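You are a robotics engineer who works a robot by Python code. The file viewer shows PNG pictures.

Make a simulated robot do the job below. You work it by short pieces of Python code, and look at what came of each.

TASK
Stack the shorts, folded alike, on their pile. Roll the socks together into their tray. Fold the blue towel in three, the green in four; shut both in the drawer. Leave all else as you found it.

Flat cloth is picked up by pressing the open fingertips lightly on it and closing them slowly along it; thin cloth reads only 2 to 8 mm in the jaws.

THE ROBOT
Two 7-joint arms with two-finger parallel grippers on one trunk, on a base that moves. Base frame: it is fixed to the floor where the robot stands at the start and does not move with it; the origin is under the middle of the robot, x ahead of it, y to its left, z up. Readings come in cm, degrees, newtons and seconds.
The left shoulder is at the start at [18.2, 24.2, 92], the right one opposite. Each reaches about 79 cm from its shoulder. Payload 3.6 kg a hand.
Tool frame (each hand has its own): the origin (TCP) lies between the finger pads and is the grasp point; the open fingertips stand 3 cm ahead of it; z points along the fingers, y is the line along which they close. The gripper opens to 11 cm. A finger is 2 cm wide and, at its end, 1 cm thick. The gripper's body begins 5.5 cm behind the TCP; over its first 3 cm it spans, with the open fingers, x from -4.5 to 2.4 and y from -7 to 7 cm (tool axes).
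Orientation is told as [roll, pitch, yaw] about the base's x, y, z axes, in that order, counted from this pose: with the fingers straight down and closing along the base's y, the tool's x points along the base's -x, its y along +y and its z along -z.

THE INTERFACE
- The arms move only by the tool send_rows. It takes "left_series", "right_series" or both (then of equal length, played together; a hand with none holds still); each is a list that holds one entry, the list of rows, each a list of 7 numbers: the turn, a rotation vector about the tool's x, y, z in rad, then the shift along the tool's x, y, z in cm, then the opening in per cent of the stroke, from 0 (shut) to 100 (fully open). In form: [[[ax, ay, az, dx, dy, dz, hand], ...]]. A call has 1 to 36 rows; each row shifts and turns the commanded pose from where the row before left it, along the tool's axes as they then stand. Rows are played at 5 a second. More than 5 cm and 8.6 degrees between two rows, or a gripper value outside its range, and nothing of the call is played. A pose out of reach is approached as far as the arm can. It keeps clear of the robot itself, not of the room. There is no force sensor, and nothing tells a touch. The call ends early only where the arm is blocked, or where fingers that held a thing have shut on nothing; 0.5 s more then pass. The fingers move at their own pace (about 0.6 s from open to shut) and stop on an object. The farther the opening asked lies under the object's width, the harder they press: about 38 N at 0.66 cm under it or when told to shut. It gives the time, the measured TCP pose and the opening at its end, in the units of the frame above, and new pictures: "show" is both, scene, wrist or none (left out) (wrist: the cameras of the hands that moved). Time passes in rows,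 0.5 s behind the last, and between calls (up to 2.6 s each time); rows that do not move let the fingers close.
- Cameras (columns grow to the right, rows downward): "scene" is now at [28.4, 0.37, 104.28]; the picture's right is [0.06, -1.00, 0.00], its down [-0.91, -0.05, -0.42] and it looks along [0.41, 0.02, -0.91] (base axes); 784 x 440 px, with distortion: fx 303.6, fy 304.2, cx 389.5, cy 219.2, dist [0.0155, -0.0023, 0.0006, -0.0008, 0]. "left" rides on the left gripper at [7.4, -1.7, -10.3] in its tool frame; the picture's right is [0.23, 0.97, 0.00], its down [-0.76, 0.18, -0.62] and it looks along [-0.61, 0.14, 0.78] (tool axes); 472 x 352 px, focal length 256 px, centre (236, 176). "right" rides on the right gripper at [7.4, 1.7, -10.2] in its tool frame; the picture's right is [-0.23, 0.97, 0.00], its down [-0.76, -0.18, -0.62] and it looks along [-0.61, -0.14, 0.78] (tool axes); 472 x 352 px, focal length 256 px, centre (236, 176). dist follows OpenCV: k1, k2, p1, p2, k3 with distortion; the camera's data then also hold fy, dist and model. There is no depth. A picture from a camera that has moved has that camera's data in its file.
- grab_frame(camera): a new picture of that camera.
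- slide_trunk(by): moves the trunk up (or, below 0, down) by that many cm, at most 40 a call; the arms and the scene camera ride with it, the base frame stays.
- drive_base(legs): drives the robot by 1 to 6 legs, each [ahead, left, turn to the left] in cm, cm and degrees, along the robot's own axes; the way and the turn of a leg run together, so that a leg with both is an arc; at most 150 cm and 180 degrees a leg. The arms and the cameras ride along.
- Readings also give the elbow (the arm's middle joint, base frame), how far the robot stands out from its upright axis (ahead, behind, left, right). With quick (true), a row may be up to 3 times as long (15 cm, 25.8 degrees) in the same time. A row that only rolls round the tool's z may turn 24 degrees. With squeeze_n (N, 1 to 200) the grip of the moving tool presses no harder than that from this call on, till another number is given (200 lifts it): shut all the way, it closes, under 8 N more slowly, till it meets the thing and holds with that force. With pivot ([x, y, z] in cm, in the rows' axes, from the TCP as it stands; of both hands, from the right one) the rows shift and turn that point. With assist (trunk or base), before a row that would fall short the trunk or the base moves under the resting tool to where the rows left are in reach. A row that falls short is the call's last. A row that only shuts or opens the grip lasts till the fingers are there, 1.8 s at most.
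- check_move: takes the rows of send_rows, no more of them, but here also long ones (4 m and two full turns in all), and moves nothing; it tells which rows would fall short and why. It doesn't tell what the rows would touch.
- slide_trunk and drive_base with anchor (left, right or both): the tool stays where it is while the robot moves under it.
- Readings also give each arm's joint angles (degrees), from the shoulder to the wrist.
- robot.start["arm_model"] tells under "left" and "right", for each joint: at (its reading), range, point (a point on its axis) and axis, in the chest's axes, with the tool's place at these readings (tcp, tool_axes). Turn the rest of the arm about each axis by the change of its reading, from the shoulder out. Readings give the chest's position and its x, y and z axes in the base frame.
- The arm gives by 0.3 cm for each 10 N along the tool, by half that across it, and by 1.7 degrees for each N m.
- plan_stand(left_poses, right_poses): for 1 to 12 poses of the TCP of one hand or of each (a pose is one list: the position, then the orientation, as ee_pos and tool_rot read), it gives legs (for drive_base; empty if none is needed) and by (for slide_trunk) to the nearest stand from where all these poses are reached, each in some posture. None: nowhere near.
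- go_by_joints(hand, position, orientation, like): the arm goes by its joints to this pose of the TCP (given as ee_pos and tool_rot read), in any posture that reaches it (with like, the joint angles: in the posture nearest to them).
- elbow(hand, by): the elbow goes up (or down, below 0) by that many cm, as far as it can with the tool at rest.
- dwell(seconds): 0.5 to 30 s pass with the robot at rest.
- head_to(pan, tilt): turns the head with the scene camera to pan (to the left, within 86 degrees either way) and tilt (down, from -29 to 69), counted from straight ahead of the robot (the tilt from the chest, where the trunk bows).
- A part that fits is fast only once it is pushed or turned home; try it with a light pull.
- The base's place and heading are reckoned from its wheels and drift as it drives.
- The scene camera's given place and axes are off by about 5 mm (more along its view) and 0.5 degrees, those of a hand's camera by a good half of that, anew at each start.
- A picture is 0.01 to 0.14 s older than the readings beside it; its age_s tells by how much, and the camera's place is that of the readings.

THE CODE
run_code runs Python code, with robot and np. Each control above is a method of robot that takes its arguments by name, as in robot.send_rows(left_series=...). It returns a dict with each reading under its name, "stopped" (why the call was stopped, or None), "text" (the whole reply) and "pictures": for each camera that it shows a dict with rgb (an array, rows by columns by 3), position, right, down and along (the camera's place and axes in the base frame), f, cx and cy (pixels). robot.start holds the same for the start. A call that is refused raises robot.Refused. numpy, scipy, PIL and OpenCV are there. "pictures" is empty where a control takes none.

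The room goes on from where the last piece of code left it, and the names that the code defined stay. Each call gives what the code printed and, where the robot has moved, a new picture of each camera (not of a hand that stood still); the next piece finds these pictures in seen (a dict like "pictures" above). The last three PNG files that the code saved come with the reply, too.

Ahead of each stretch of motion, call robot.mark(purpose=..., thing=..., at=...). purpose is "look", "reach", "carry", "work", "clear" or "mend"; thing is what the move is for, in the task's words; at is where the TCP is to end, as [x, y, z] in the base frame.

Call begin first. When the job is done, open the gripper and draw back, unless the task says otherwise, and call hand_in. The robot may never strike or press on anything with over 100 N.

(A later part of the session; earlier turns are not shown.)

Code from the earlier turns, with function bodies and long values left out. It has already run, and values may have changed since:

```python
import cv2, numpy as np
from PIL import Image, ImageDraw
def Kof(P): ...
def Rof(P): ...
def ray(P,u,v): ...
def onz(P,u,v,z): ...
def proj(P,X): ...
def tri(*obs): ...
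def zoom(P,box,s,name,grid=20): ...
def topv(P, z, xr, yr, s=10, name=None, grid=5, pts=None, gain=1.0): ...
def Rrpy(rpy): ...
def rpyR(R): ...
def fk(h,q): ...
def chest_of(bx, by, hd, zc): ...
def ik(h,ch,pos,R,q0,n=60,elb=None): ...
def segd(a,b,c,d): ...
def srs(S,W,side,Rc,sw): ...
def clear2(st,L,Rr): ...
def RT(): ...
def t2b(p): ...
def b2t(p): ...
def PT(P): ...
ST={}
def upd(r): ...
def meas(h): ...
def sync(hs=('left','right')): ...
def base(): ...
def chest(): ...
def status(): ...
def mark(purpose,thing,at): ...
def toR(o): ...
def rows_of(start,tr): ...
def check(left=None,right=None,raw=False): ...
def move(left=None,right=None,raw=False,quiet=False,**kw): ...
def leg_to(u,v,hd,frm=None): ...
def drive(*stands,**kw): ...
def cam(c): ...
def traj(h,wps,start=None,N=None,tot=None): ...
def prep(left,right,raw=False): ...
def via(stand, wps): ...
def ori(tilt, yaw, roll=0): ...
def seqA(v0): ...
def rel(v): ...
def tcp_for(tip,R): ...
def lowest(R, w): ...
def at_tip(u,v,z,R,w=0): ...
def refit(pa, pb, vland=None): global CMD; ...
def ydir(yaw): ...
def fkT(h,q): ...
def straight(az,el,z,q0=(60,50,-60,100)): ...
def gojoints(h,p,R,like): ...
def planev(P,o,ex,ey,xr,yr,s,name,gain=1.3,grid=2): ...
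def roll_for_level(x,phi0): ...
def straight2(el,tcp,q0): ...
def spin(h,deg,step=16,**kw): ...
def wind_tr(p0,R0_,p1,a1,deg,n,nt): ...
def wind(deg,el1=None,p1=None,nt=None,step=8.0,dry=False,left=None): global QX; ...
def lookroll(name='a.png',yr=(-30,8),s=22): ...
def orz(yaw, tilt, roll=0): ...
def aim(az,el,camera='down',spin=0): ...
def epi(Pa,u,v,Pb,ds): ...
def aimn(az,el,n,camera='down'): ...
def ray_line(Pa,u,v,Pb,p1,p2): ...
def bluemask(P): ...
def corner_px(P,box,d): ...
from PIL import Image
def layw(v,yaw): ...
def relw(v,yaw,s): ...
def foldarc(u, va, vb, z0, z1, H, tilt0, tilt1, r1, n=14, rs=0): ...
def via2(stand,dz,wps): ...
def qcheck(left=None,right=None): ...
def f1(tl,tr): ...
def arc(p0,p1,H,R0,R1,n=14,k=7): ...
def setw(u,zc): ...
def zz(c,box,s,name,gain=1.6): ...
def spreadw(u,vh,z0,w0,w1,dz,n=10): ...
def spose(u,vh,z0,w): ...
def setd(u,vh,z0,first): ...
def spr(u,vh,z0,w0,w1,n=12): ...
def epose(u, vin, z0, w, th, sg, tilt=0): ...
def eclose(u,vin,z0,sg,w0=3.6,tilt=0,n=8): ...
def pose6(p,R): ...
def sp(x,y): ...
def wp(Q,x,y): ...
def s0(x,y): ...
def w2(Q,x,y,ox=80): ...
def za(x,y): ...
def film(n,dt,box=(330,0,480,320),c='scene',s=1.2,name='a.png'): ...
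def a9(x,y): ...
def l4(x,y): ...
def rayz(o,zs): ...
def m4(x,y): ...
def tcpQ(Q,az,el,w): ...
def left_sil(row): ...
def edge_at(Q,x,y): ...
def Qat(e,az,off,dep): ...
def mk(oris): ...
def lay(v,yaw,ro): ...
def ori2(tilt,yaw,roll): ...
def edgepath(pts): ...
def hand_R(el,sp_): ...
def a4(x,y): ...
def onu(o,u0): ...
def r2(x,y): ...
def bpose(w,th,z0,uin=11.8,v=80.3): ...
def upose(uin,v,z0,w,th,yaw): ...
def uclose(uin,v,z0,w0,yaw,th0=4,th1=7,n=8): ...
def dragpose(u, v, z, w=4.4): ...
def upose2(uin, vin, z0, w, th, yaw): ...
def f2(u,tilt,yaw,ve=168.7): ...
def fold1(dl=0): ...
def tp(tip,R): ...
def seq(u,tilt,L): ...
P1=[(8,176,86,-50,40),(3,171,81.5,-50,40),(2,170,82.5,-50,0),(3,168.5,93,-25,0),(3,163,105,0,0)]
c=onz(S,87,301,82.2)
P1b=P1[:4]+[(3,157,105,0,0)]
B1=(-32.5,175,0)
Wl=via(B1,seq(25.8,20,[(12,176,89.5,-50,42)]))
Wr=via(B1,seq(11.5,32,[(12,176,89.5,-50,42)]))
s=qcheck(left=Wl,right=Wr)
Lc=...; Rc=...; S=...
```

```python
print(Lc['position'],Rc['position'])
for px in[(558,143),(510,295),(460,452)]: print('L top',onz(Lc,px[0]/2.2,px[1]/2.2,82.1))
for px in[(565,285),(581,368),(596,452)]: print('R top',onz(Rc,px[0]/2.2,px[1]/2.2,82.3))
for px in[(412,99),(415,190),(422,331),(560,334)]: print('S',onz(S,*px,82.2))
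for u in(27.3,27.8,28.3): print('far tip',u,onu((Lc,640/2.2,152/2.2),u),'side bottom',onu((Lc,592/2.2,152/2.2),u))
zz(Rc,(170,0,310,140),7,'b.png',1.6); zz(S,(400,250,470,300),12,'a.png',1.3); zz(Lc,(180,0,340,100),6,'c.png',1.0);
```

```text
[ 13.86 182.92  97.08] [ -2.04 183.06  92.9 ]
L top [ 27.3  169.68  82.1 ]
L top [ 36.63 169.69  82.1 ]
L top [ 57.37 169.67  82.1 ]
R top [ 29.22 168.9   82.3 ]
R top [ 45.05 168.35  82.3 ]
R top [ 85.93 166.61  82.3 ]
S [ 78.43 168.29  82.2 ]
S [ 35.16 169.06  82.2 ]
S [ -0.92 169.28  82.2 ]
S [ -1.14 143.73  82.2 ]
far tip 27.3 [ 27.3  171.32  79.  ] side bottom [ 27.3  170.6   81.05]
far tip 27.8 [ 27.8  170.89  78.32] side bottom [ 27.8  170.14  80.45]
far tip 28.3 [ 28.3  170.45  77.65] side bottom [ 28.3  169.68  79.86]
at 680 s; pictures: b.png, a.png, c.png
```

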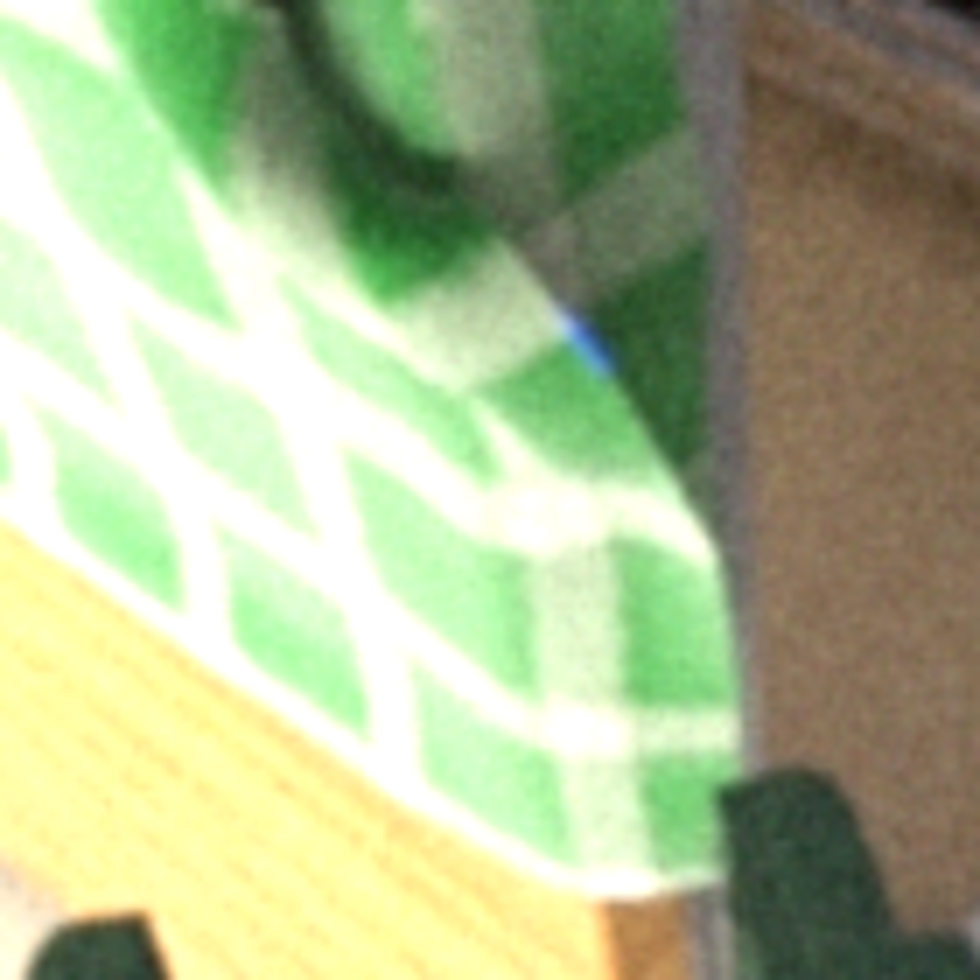

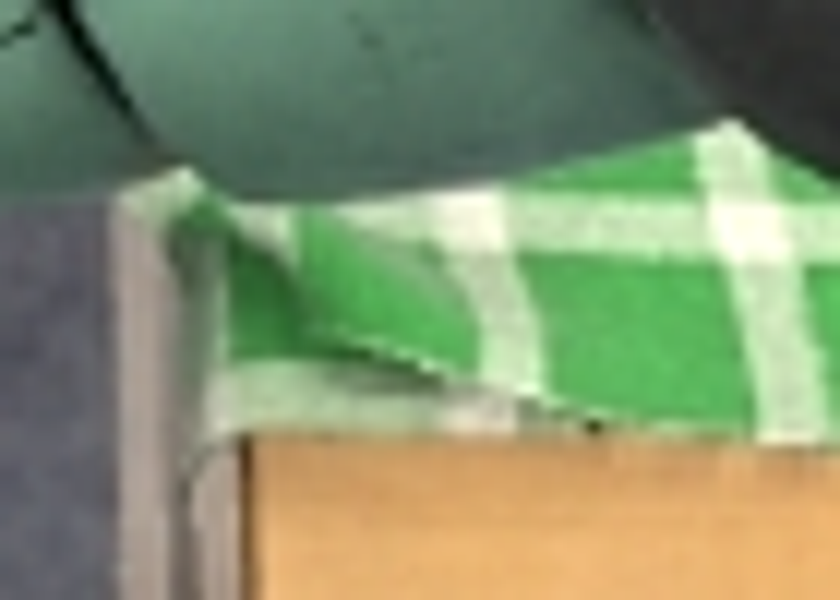

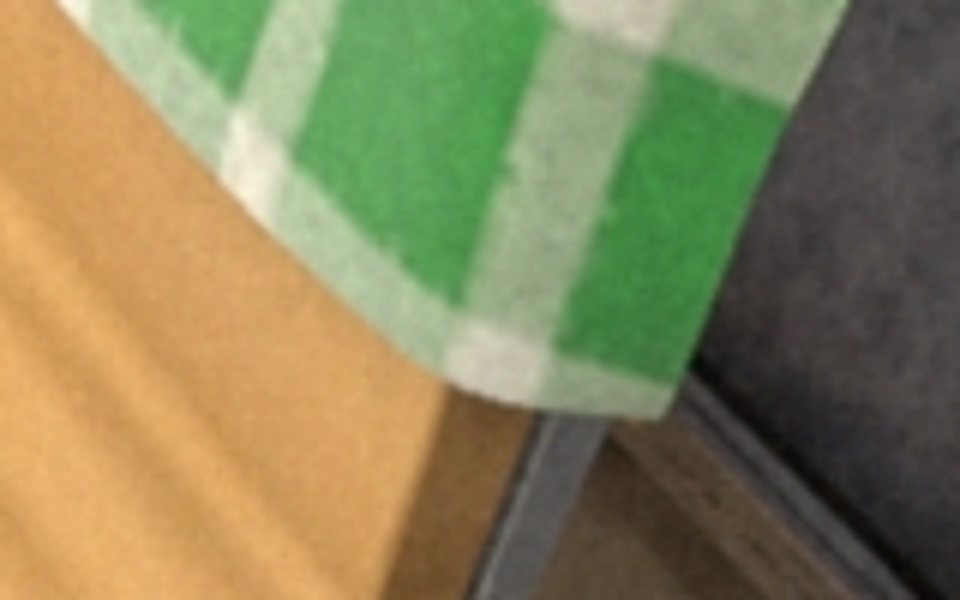

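```python
print('edge at stripe far side',tri((S,409.6,266.7),(Rc,249.3,45)))
print('edge at stripe near side',tri((S,413.3,269.5),(Rc,241,34)))
for u in(12.3,13.5): print(u,onu((Rc,241,34),u),onu((Rc,249.3,45),u))
print('top edge u17',onu((Rc,272,78),17.0),'u22',onu((Rc,275.5,104),22))
print('lower edge u13.8',onu((Rc,270,27),13.8),'u10',onu((Rc,266,0),10.8))
print('lower corner',onu((S,415.8,289.2),8.0),onu((S,415.8,289.2),8.4), 'hem',onz(S,425,286,82.3))
print(meas('right')[1],meas('left')[1])
```

```text
edge at stripe far side (array([ 12.33, 171.35,  83.03]), [0.20874982665399935, 0.20874982665399344])
edge at stripe near side (array([ 11.74, 170.6 ,  82.97]), [0.23858790639543434, 0.23858790639545527])
12.3 [ 12.3  170.4   82.79] [ 12.3  171.62  83.23]
13.5 [ 13.5  169.34  81.94] [ 13.5  170.66  82.42]
top edge u17 [ 17.   172.13  81.76] u22 [ 22.   171.76  81.21]
lower edge u13.8 [ 13.8  170.65  79.96] u10 [ 10.8  171.2   80.71]
lower corner [  8.   169.96  81.  ] [  8.4  169.89  80.14] hem [  8.11 168.16  82.3 ]
[[-0.85 -0.    0.53]
 [-0.41  0.64 -0.65]
 [-0.34 -0.77 -0.55]] [[-0.94 -0.    0.35]
 [-0.27  0.64 -0.72]
 [-0.22 -0.77 -0.6 ]]
at 680 s; pictures: none, as the robot has not moved
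```

```python
def lf(q,w,R): return np.array(q,float)-w/2*R[:,1]-3*R[:,2],R,w/11*100
RN=ori(32,0,-50); RF=ori(20,0,-50)
mark('mend','green towel',lf((13.3,169.7,84.6),6,RN)[0])
Wr=[(4,*lf((13.6,174.2,82.0),6,RN)),(2,*lf((13.8,172.4,81.2),6,RN)),(2,*lf((13.8,170.7,81.3),6,RN)),(4,*lf((13.3,169.8,84.7),6,RN))]
Wl=[(12,*lf((25.7,174.2,80.5),7.2,RF))]
s=qcheck(left=Wl,right=Wr); print(s)
if 'every row' in s:
    move(left=Wl,right=Wr)
    Rc=zz('right',(100,0,380,210),3.7,'b.png',1.3); Lc=zz('left',(100,0,380,210),3.7,'c.png',1.1); S=zz('scene',(380,230,480,310),9,'a.png',1.3)
```

```text
every row is in reach
t 683.3 stopped None base [-32.86 174.65   0.43] chest z 125.35
  left [ 24.66 173.89  85.06] [-51.8  -12.5   15.63] grip 7.31 err [-0.01 -0.15 -0.01] q [50.1, 12.5, -62.1, 58.9, 92.5, -40.2, 36.7]
  right [ 11.73 169.78  88.66] [-54.5  -19.9   25.53] grip 6.01 err [ 0.02 -0.04  0.03] q [78.7, -7.9, -122.8, 79.8, 101.4, -138.5, 138.3]
at 683 s; pictures: scene, right, left, b.png, c.png, a.png
```

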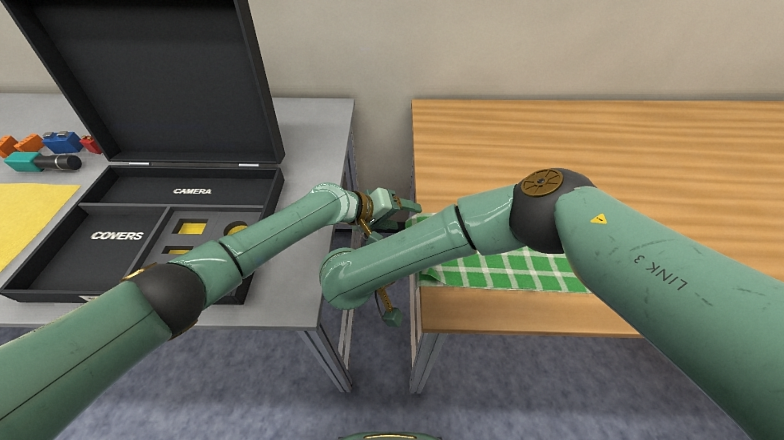

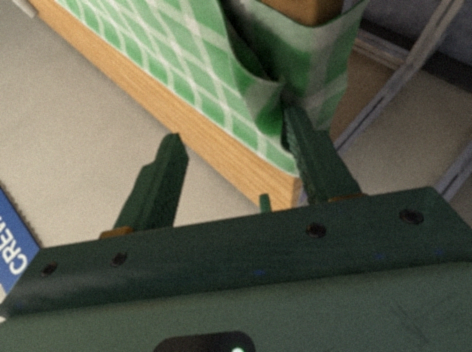

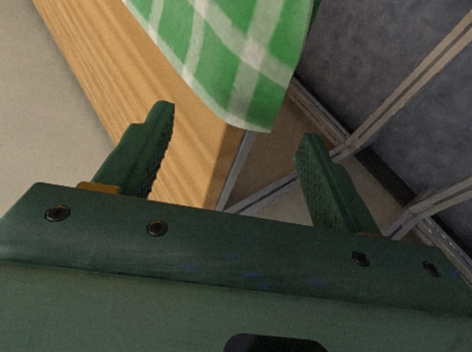

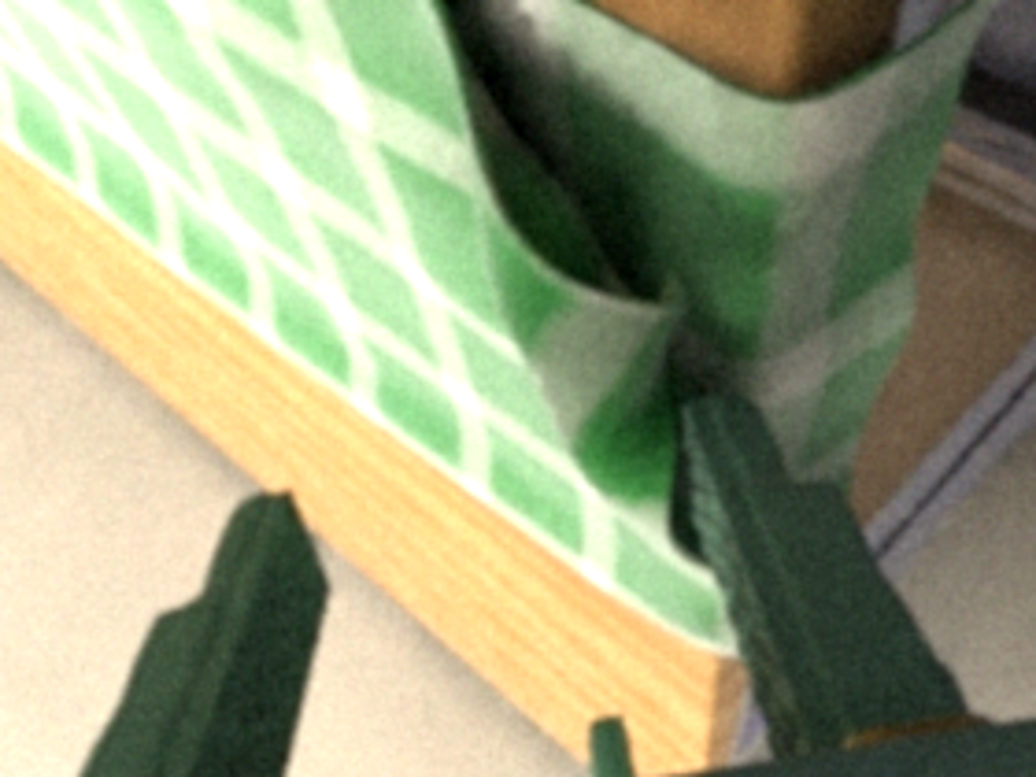

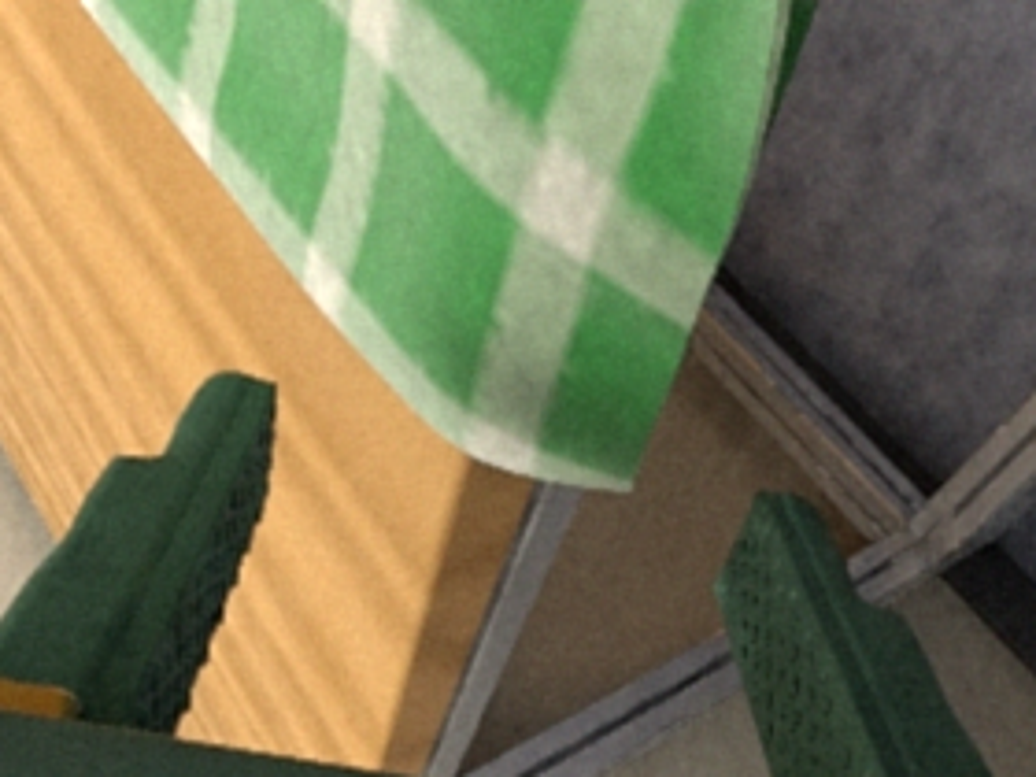

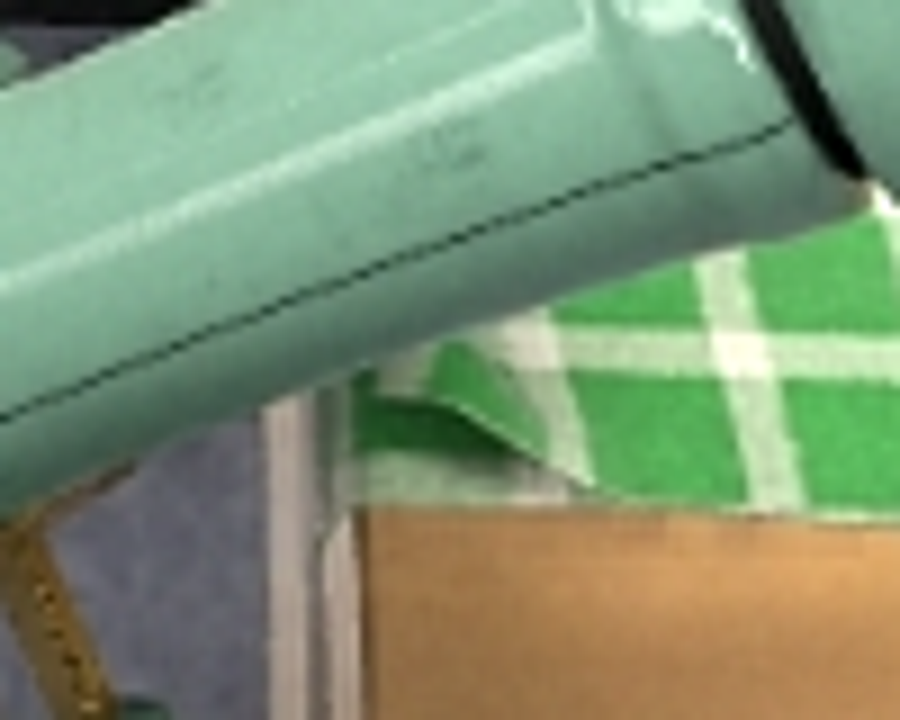

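```python
mark('reach','green towel',lf((10.5,172.8,79.2),7.2,RN)[0])
Wr=[(3,*lf((12.3,171.5,83.9),6.3,RN)),(3,*lf((11.3,173.4,81.8),6.8,RN)),(3,*lf((10.5,172.8,79.3),7.2,RN))]
Wl=[(9,*lf((25.7,172.6,78.9),7.2,RF))]
s=qcheck(left=Wl,right=Wr); print(s)
Lp=Lc
if 'every row' in s:
    move(left=Wl,right=Wr)
    Rc=zz('right',(100,0,380,210),3.7,'b.png',1.3); Lc=zz('left',(100,0,380,210),3.7,'c.png',1.1); S=zz('scene',(380,230,480,310),9,'a.png',1.3)
```

```text
every row is in reach
t 685.6 stopped None base [-32.86 174.65   0.43] chest z 125.35
  left [ 24.63 172.27  83.47] [-51.8  -12.5   15.63] grip 7.31 err [-0.05 -0.18  0.  ] q [49.6, 8.2, -61.3, 52.9, 93.3, -38.9, 32.0]
  right [  8.94 172.38  83.67] [-54.6  -19.7   25.43] grip 7.2 err [ 0.03 -0.06 -0.02] q [69.8, -14.5, -125.6, 68.7, 96.5, -135.3, 136.9]
at 686 s; pictures: scene, right, left, b.png, c.png, a.png
```

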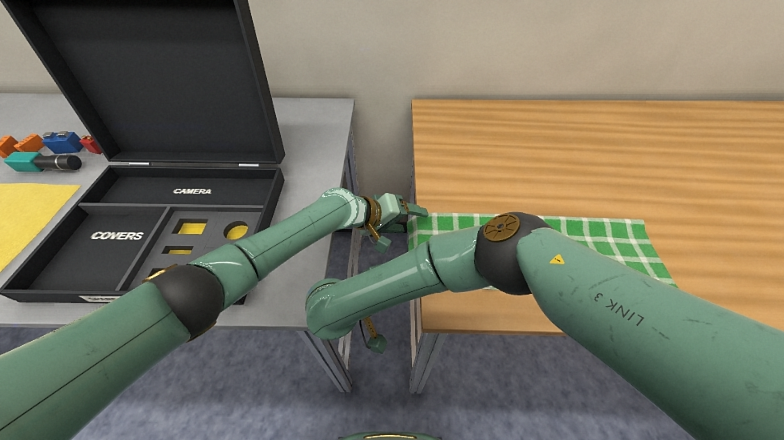

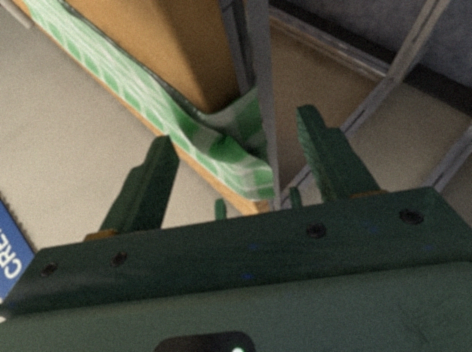

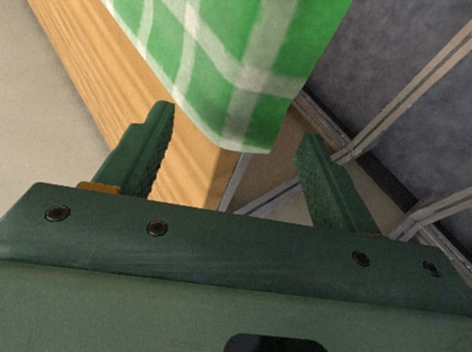

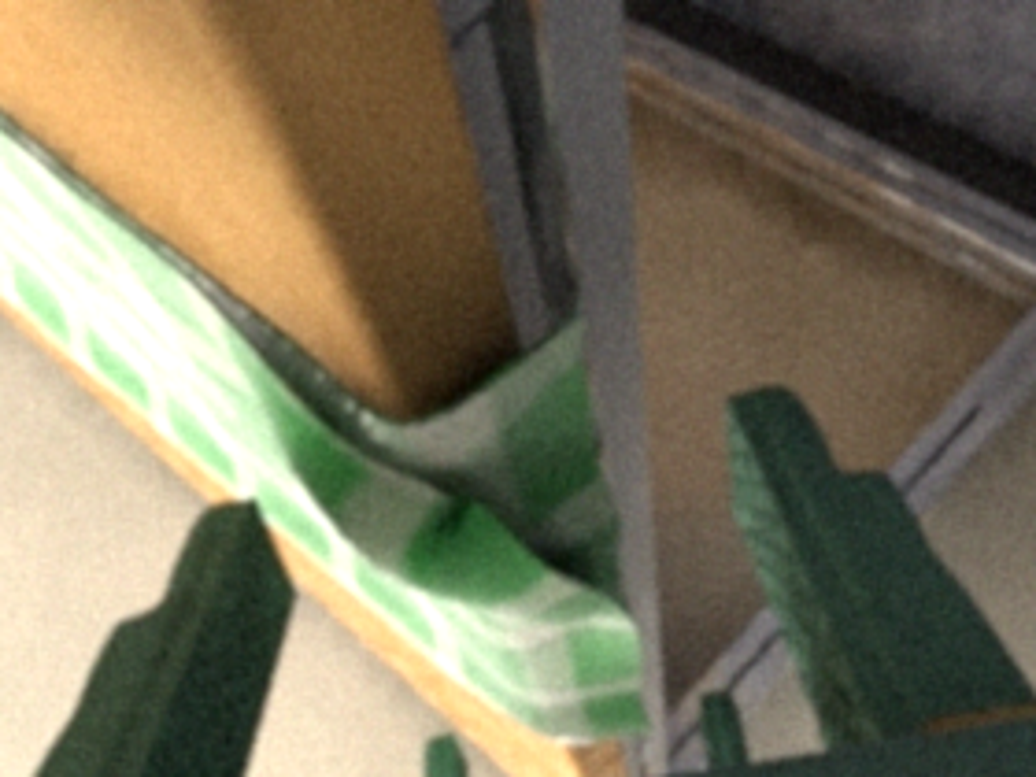

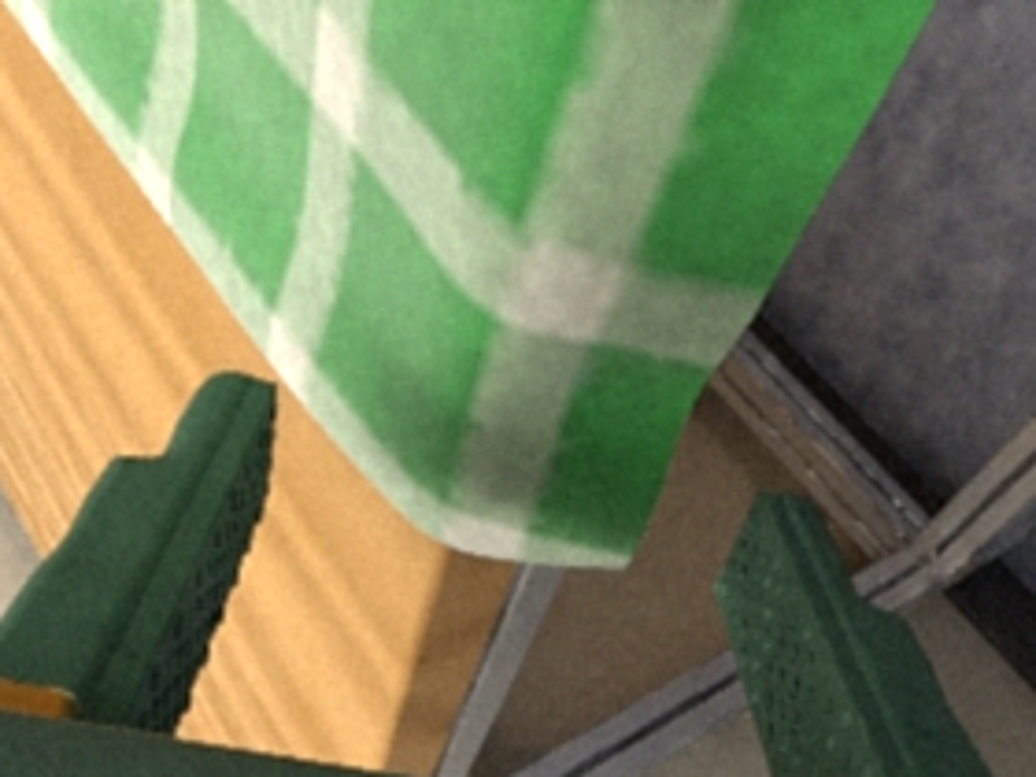

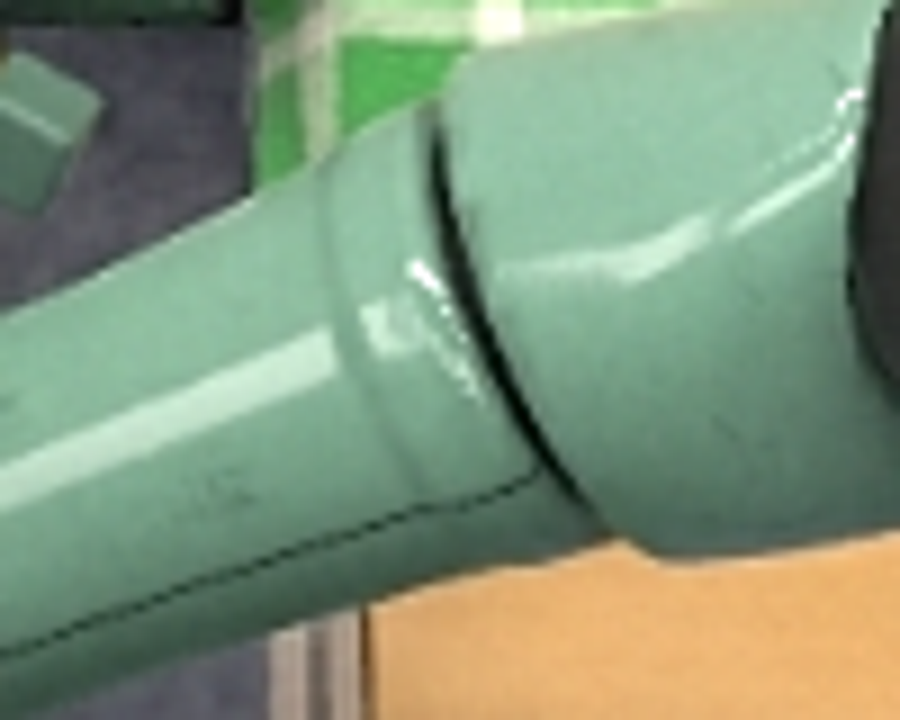

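```python
def q3(x,y): return (100+x/3.7,y/3.7)
print('far tip',tri((Lp,*q3(632,490)),(Lc,*q3(627,568))))
print('far stripe end',tri((Lp,*q3(703,297)),(Lc,*q3(740,326))))
print('far at edge',tri((Lp,*q3(473,457)),(Lc,*q3(446,546))))
print('L table edge',onz(Lc,*q3(446,548),82.1),onz(Lc,*q3(385,770),82.1))
for u in(8.0,8.4): print(u,'R bend',onu((Rc,*q3(405,422)),u),'lower corner',onu((Rc,*q3(582,318)),u))
for u in(8.5,9.5,10.5): print(u,'top corner',onu((Rc,*q3(482,503)),u))
print('top edge',onu((Rc,*q3(550,567)),12.8),onu((Rc,*q3(635,620)),17.3))
print('R table top edge',onz(Rc,*q3(240,0),82.3),onz(Rc,*q3(400,415),82.3),'bottom',onz(Rc,*q3(438,0),80),onz(Rc,*q3(517,340),80))
p,R=meas('right'); print('R lower tip',p+3*R[:,2]+3.6*R[:,1],proj(Rc,np.array([p+3*R[:,2]+3.6*R[:,1]+R[:,0]])),q3(730,397))
p,R=meas('left'); print('L lower tip',p+3*R[:,2]+3.65*R[:,1],proj(Lc,np.array([p+3*R[:,2]+3.65*R[:,1]+R[:,0]])),q3(757,493))
```

```text
far tip (array([ 29.76, 170.39,  77.28]), [0.03874401878942436, 0.03874401878942273])
far stripe end (array([ 24.18, 169.9 ,  77.19]), [0.5440250539584436, 0.544025053958459])
far at edge (array([ 27.71, 169.33,  81.62]), [0.04951264486362731, 0.049512644863625034])
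L table edge [ 26.97 169.74  82.1 ] [ 36.34 169.77  82.1 ]
8.0 R bend [  8.   169.82  82.62] lower corner [  8.   170.71  79.97]
8.4 R bend [  8.4  169.55  82.51] lower corner [  8.4  170.46  79.76]
8.5 top corner [  8.5  171.27  82.74]
9.5 top corner [  9.5  170.73  82.49]
10.5 top corner [ 10.5  170.2   82.25]
top edge [ 12.8  170.86  81.86] [ 17.3  171.38  80.57]
R table top edge [  2.11 170.13  82.3 ] [  9.04 168.95  82.3 ] bottom [  3.94 169.42  80.  ] [  9.7  169.09  80.  ]
R lower tip [ 10.52 172.73  79.27] [[295.56 106.63]] (297.2972972972973, 107.29729729729729)
L lower tip [ 25.64 172.44  78.86] [[298.16 134.57]] (304.5945945945946, 133.24324324324323)
at 686 s; pictures: none, as the robot has not moved
```

```python
RN=ori(30,0,-60); RF=ori(20,0,-60)
mark('reach','green towel',lf((10.3,170.3,82.9),5,RN)[0])
Wr=[(n,*lf((10.4,v,z),w,RN)) for n,v,z,w in[(3,171.2,78.5,6.6),(2,169.5,78.6,6.4),(1.5,169.6,79.2,6.3),(2.5,170.6,80.4,6),(2,170.8,81.6,5.5),(2,170.3,82.9,5)]]
Wl=[(n,*lf((25.7,v,z),w,RF)) for n,v,z,w in[(3,171.4,77.6,7.4),(2,169.8,77.6,7.4),(1.5,169.9,78.3,7.2),(2.5,171.2,79.8,6.5),(2,171.4,81.3,5.6),(2,170.6,82.7,5)]]
s=qcheck(left=Wl,right=Wr); print(s)
if 'every row' in s:
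    move(left=Wl,right=Wr)
    Rc=zz('right',(100,0,380,210),3.7,'b.png',1.3); Lc=zz('left',(100,0,380,210),3.7,'c.png',1.1)
```

```text
every row is in reach
t 688.8 stopped None base [-32.86 174.65   0.43] chest z 125.36
  left [ 24.68 171.58  86.32] [-61.2   -9.6   17.73] grip 5.0 err [ 0.   -0.21  0.05] q [46.6, 8.5, -54.3, 55.3, 102.5, -40.2, 24.0]
  right [  8.9  171.19  86.42] [-63.4  -14.5   26.63] grip 4.9 err [ 0.   -0.11  0.06] q [71.3, -16.0, -126.6, 67.4, 112.1, -151.4, 144.1]
at 689 s; pictures: scene, right, left, b.png, c.png
```

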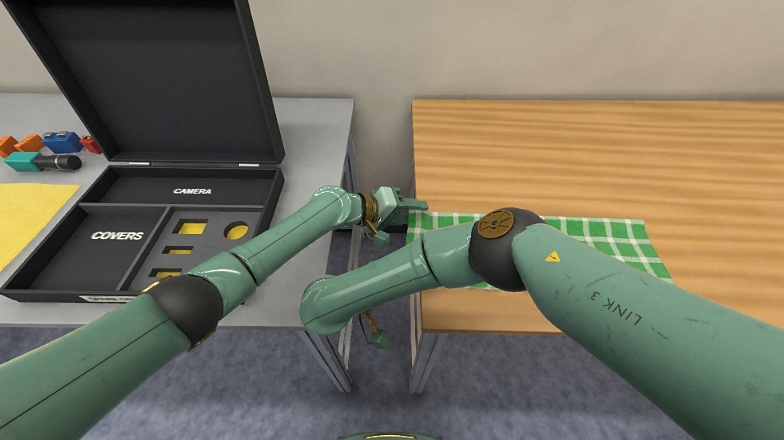

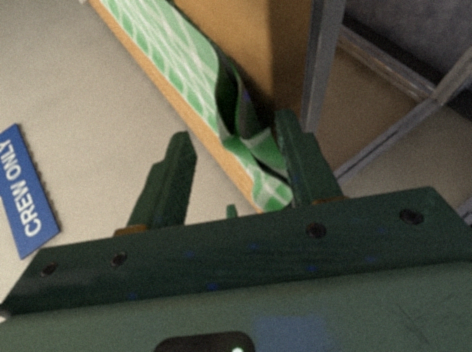

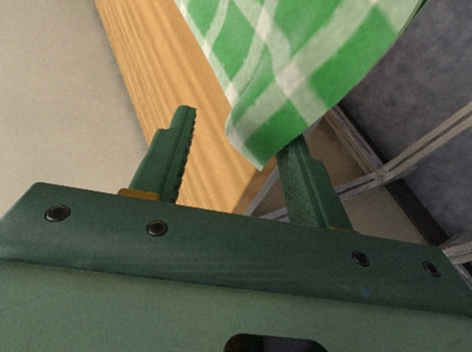

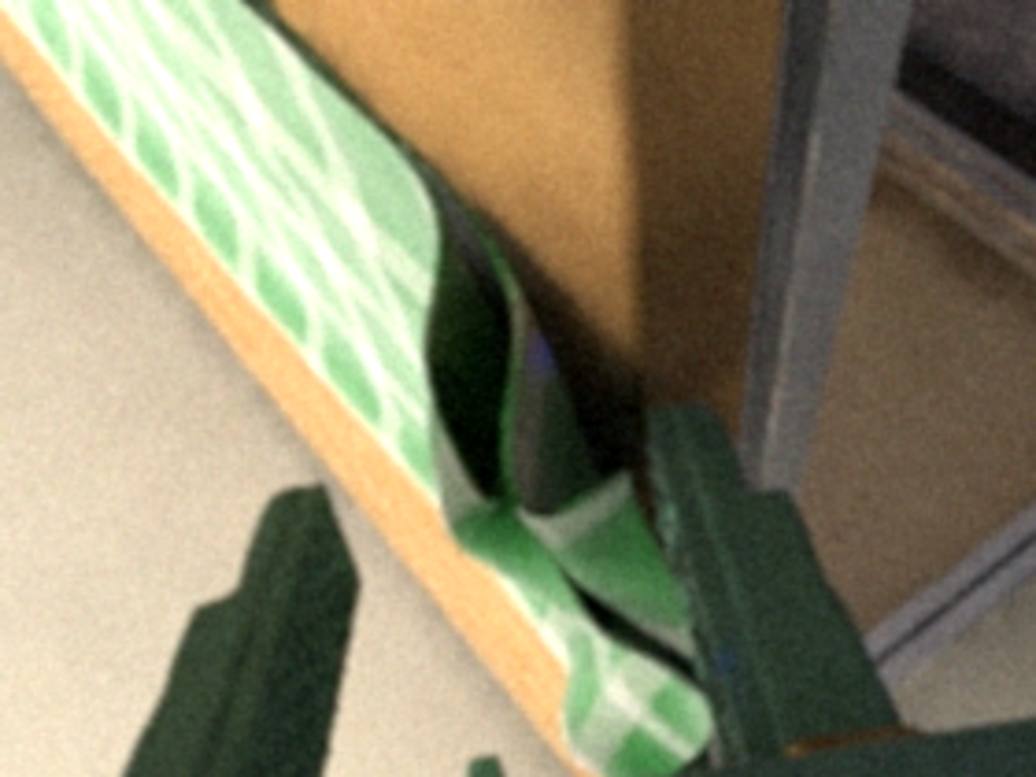

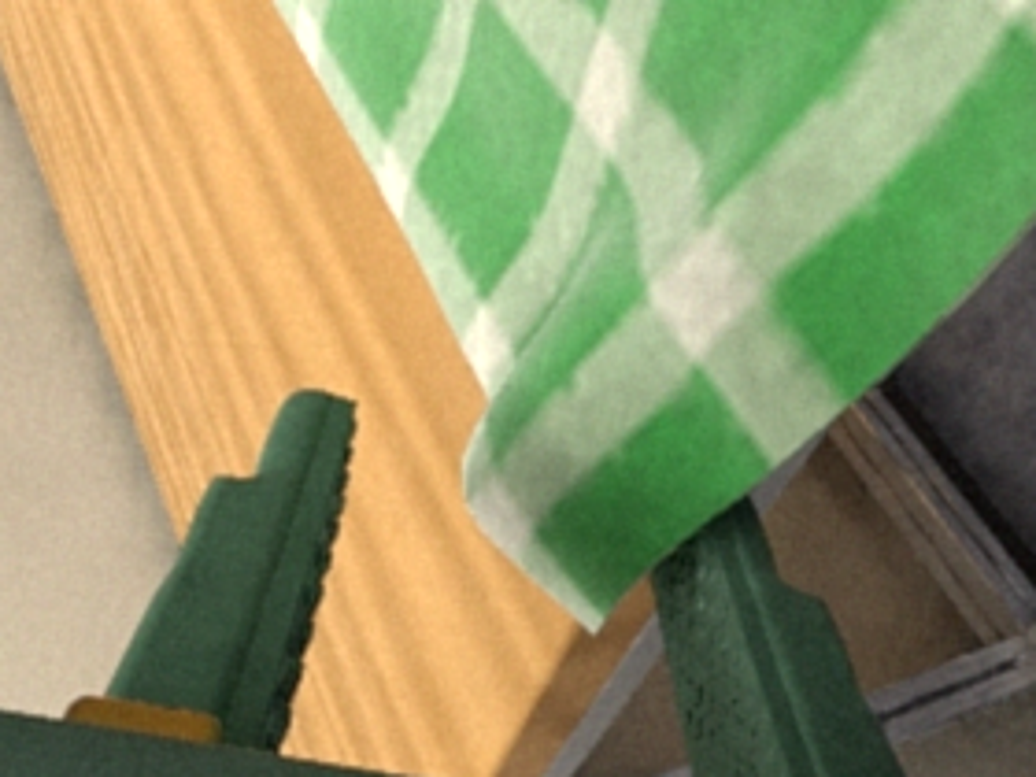

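```python
def prof(P,u0,vr,zr,s,name,h,gain=1.4):
    vs=np.arange(vr[1],vr[0],-1/s); zs=np.arange(zr[1],zr[0],-1/s); V,Z=np.meshgrid(vs,zs)
    uv=proj(P,np.stack([np.full(V.size,u0),V.ravel(),Z.ravel()],1)).astype(np.float32)
    img=cv2.remap(np.asarray(P['rgb']).astype(np.uint8),uv[:,0].reshape(V.shape),uv[:,1].reshape(V.shape),cv2.INTER_CUBIC)
    im=Image.fromarray(np.clip((img/255.)**0.7*255*gain,0,255).astype(np.uint8)); d=ImageDraw.Draw(im,'RGBA')
    for v in range(int(vr[0]),int(vr[1])+1): x=(vr[1]-v)*s; d.line([(x,0),(x,im.height)],fill=(255,255,255,45)); d.text((x+2,2),str(v),fill=(255,0,0))
    for z in range(int(zr[0]),int(zr[1])+1): y=(zr[1]-z)*s; d.line([(0,y),(im.width,y)],fill=(255,255,255,45)); d.text((2,y-10),str(z),fill=(255,0,0))
    p,R=meas(h); w=ST[h+'_grip_width']
    for sg in(1,-1):
        a=p+3*R[:,2]+sg*w/2*R[:,1]; b=a-5*R[:,2]
        d.line([((vr[1]-q[1])*s,(zr[1]-q[2])*s) for q in(a,b)],fill=(255,0,0,255),width=2)
    im.save(name)
prof(Rc,8.3,(160,177),(78,90),60,'b.png','right',1.2); prof(Lc,27.3,(160,177),(78,90),60,'c.png','left',1.0)
print(Rc['position'],Lc['position'])
```

```text
[ -2.56 176.62  87.54] [ 14.13 176.94  91.37]
at 689 s; pictures: b.png, c.png
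```

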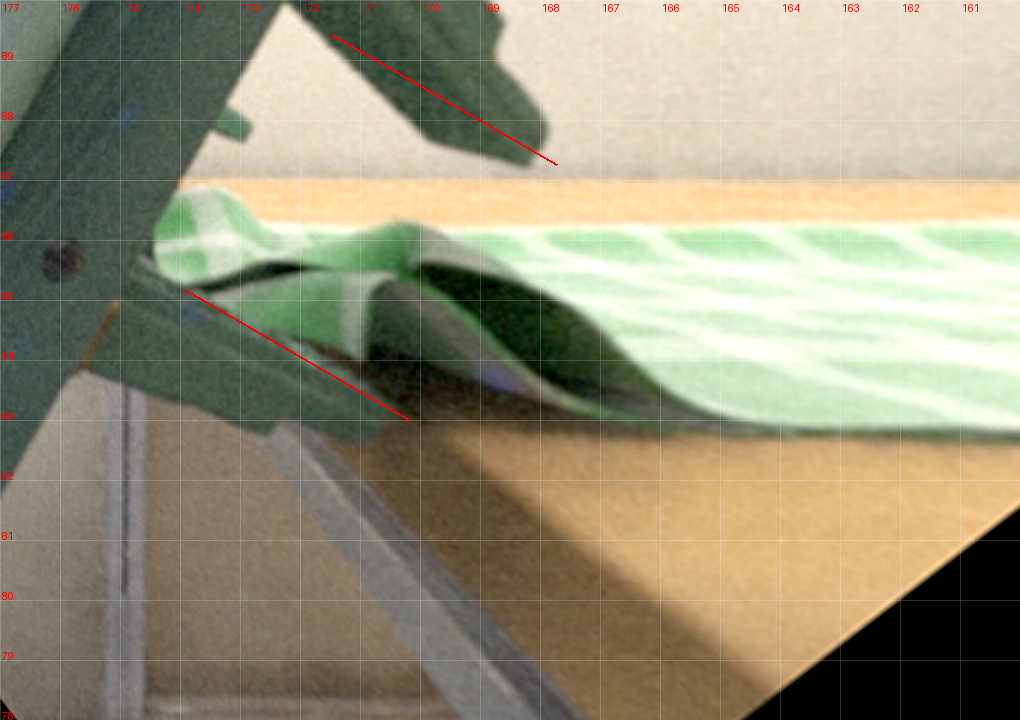

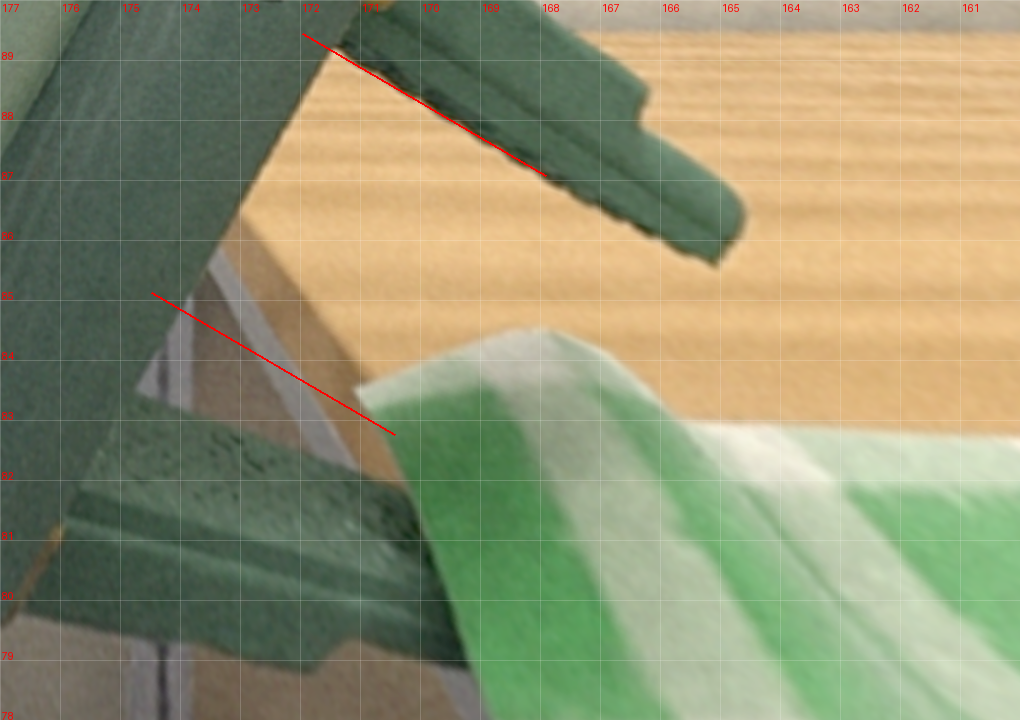

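```python
mark('reach','green towel',lf((10.0,169.3,84.0),4,RN)[0])
Wr=[(n,*lf((u,v,z),w,RN)) for n,u,v,z,w in[(4,12.8,170.9,83.6,4.6),(5,9.8,169.4,84.0,4.0)]]
Wl=[(n,*lf((u,v,z),w,RF)) for n,u,v,z,w in[(4,23.3,171.0,83.2,4.6),(5,26.0,169.4,83.4,4.0)]]
s=qcheck(left=Wl,right=Wr); print(s)
if 'every row' not in s:
    Wl=[(n,*lf((u,v,z),w,RF)) for n,u,v,z,w in[(4,26.6,171.0,83.2,4.6),(5,24.0,169.4,83.4,4.0)]]
    s=qcheck(left=Wl,right=Wr); print(s)
if 'every row' in s:
    move(left=Wl,right=Wr)
    Rc=cam('right'); Lc=zz('left',(100,0,380,210),3.7,'a.png',1.1)
    prof(Rc,8.6,(160,177),(78,90),60,'b.png','right',1.2); prof(Lc,27.3,(160,177),(78,90),60,'c.png','left',1.0)
```

```text
every row is in reach
t 691.1 stopped None base [-32.86 174.65   0.43] chest z 125.36
  left [ 24.94 170.62  86.57] [-61.4   -9.8   17.53] grip 4.1 err [-0.03 -0.22  0.03] q [47.9, 7.3, -55.8, 53.6, 103.7, -39.3, 23.2]
  right [  8.27 170.51  87.06] [-63.2  -14.6   26.83] grip 3.92 err [-0.03 -0.14  0.03] q [74.1, -15.5, -128.5, 72.2, 115.8, -151.1, 147.4]
at 691 s; pictures: scene, right, left, a.png, b.png, c.png
```

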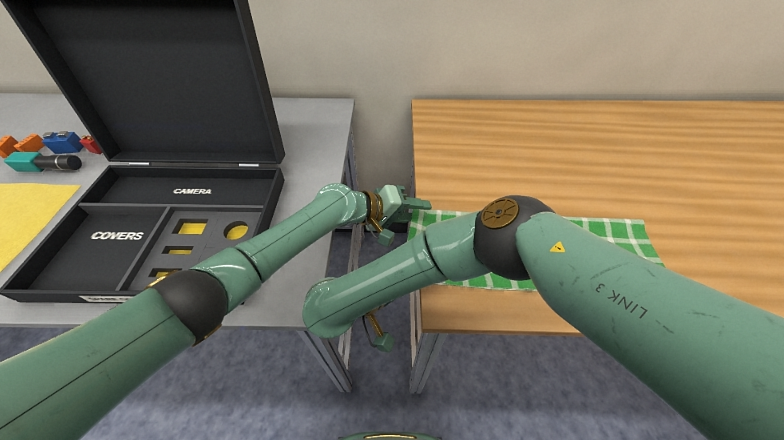

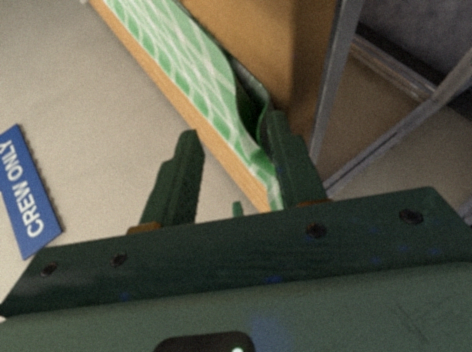

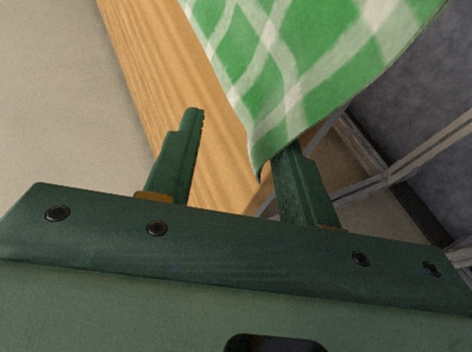

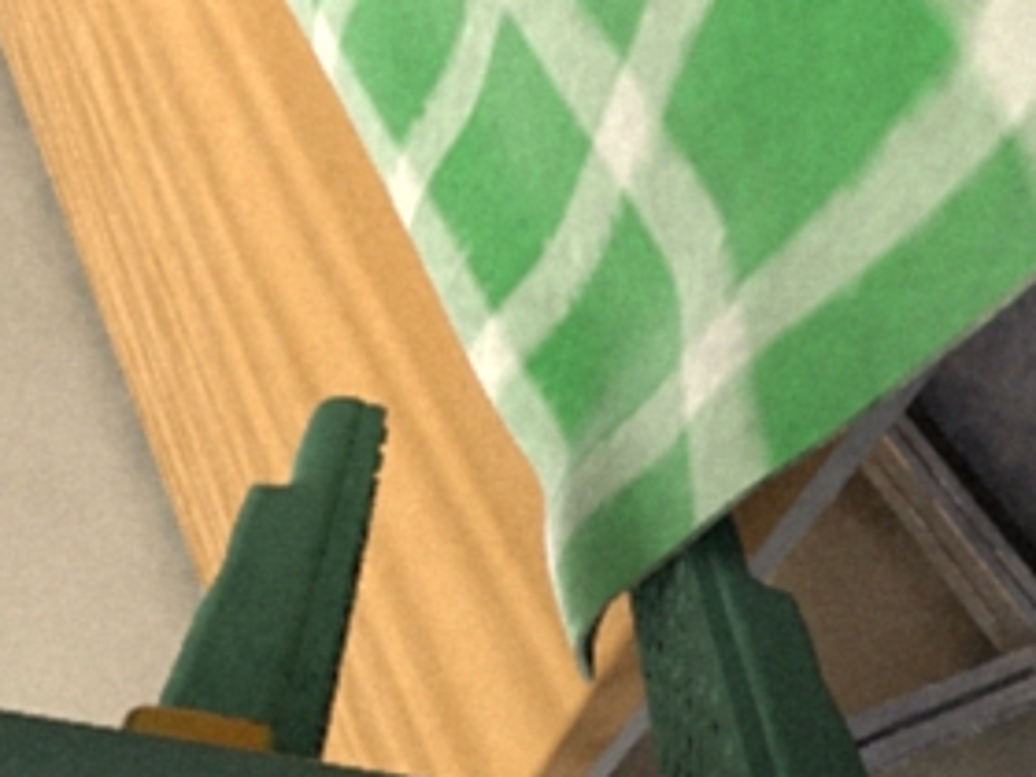

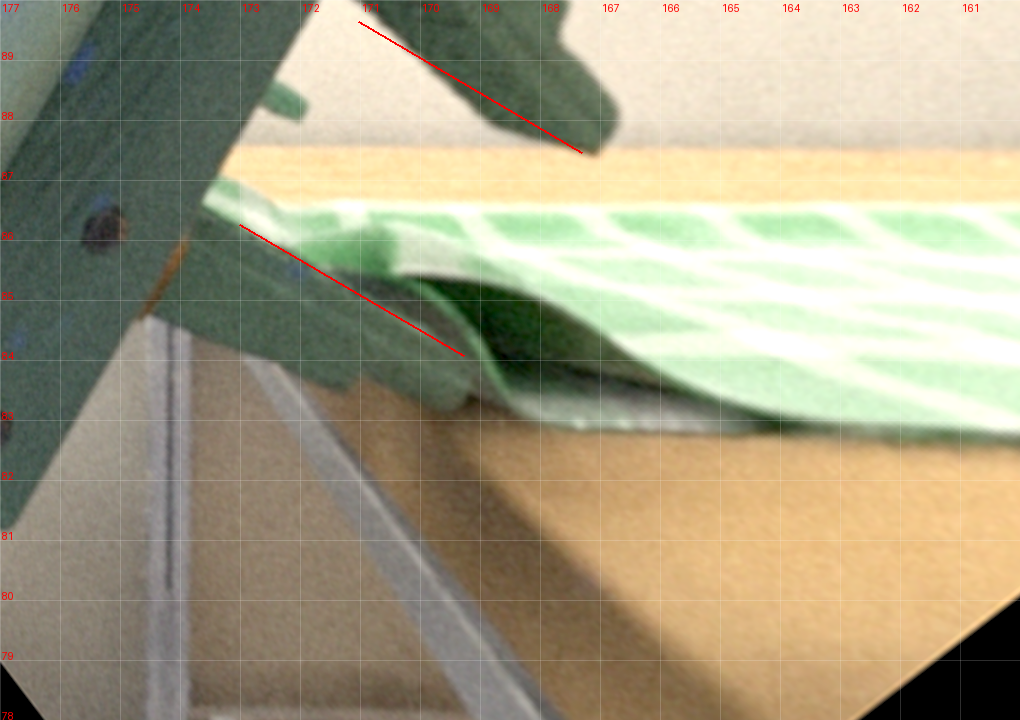

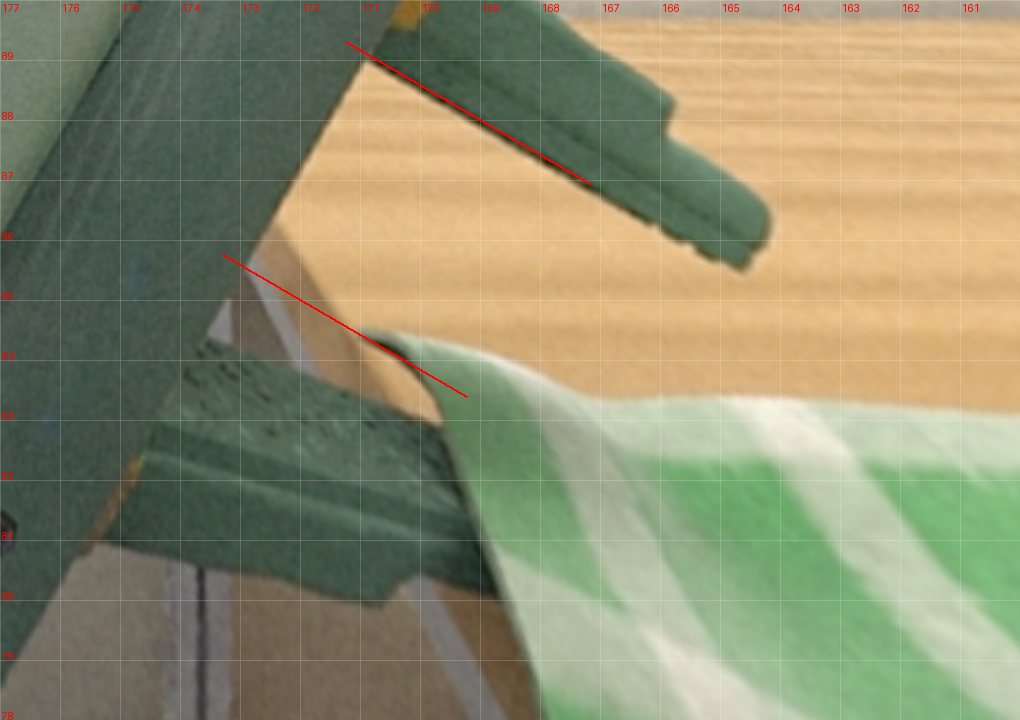

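```python
mark('reach','green towel',lf((11.3,168.7,84.1),0.3,RN)[0])
Wr=[(n,*lf((u,v,z),w,RN)) for n,u,v,z,w in[(4,11.4,168.7,84.1,3.0),(4,11.4,168.7,84.1,0.3)]]
Wl=[(n,*lf((u,v,z),w,RF)) for n,u,v,z,w in[(4,27.0,169.0,83.5,3.0),(4,27.0,169.0,83.5,0.3)]]
for W in(Wl,Wr): W[-1]=(*W[-1][:3],0); W.append((2,None,None,0))
s=qcheck(left=Wl,right=Wr); print(s)
if 'every row' in s:
    move(left=Wl,right=Wr)
    Rc=zz('right',(100,0,380,210),3.7,'b.png',1.5); Lc=zz('left',(100,0,380,210),3.7,'a.png',1.1)
    prof(Rc,8.8,(160,177),(78,90),60,'c.png','right',1.2)
```

```text
every row is in reach
t 693.4 stopped None base [-32.86 174.65   0.43] chest z 125.38
  left [ 25.96 171.14  85.01] [-61.4   -9.6   17.53] grip 0.29 err [-0.01 -0.22 -0.03] q [48.3, 3.5, -51.4, 44.1, 108.6, -42.5, 13.9]
  right [  9.92 170.78  85.57] [-63.3  -14.5   26.33] grip 0.25 err [ 0.02 -0.09  0.04] q [68.4, -14.7, -123.7, 64.1, 105.7, -150.4, 139.7]
at 694 s; pictures: scene, right, left, b.png, a.png, c.png
```

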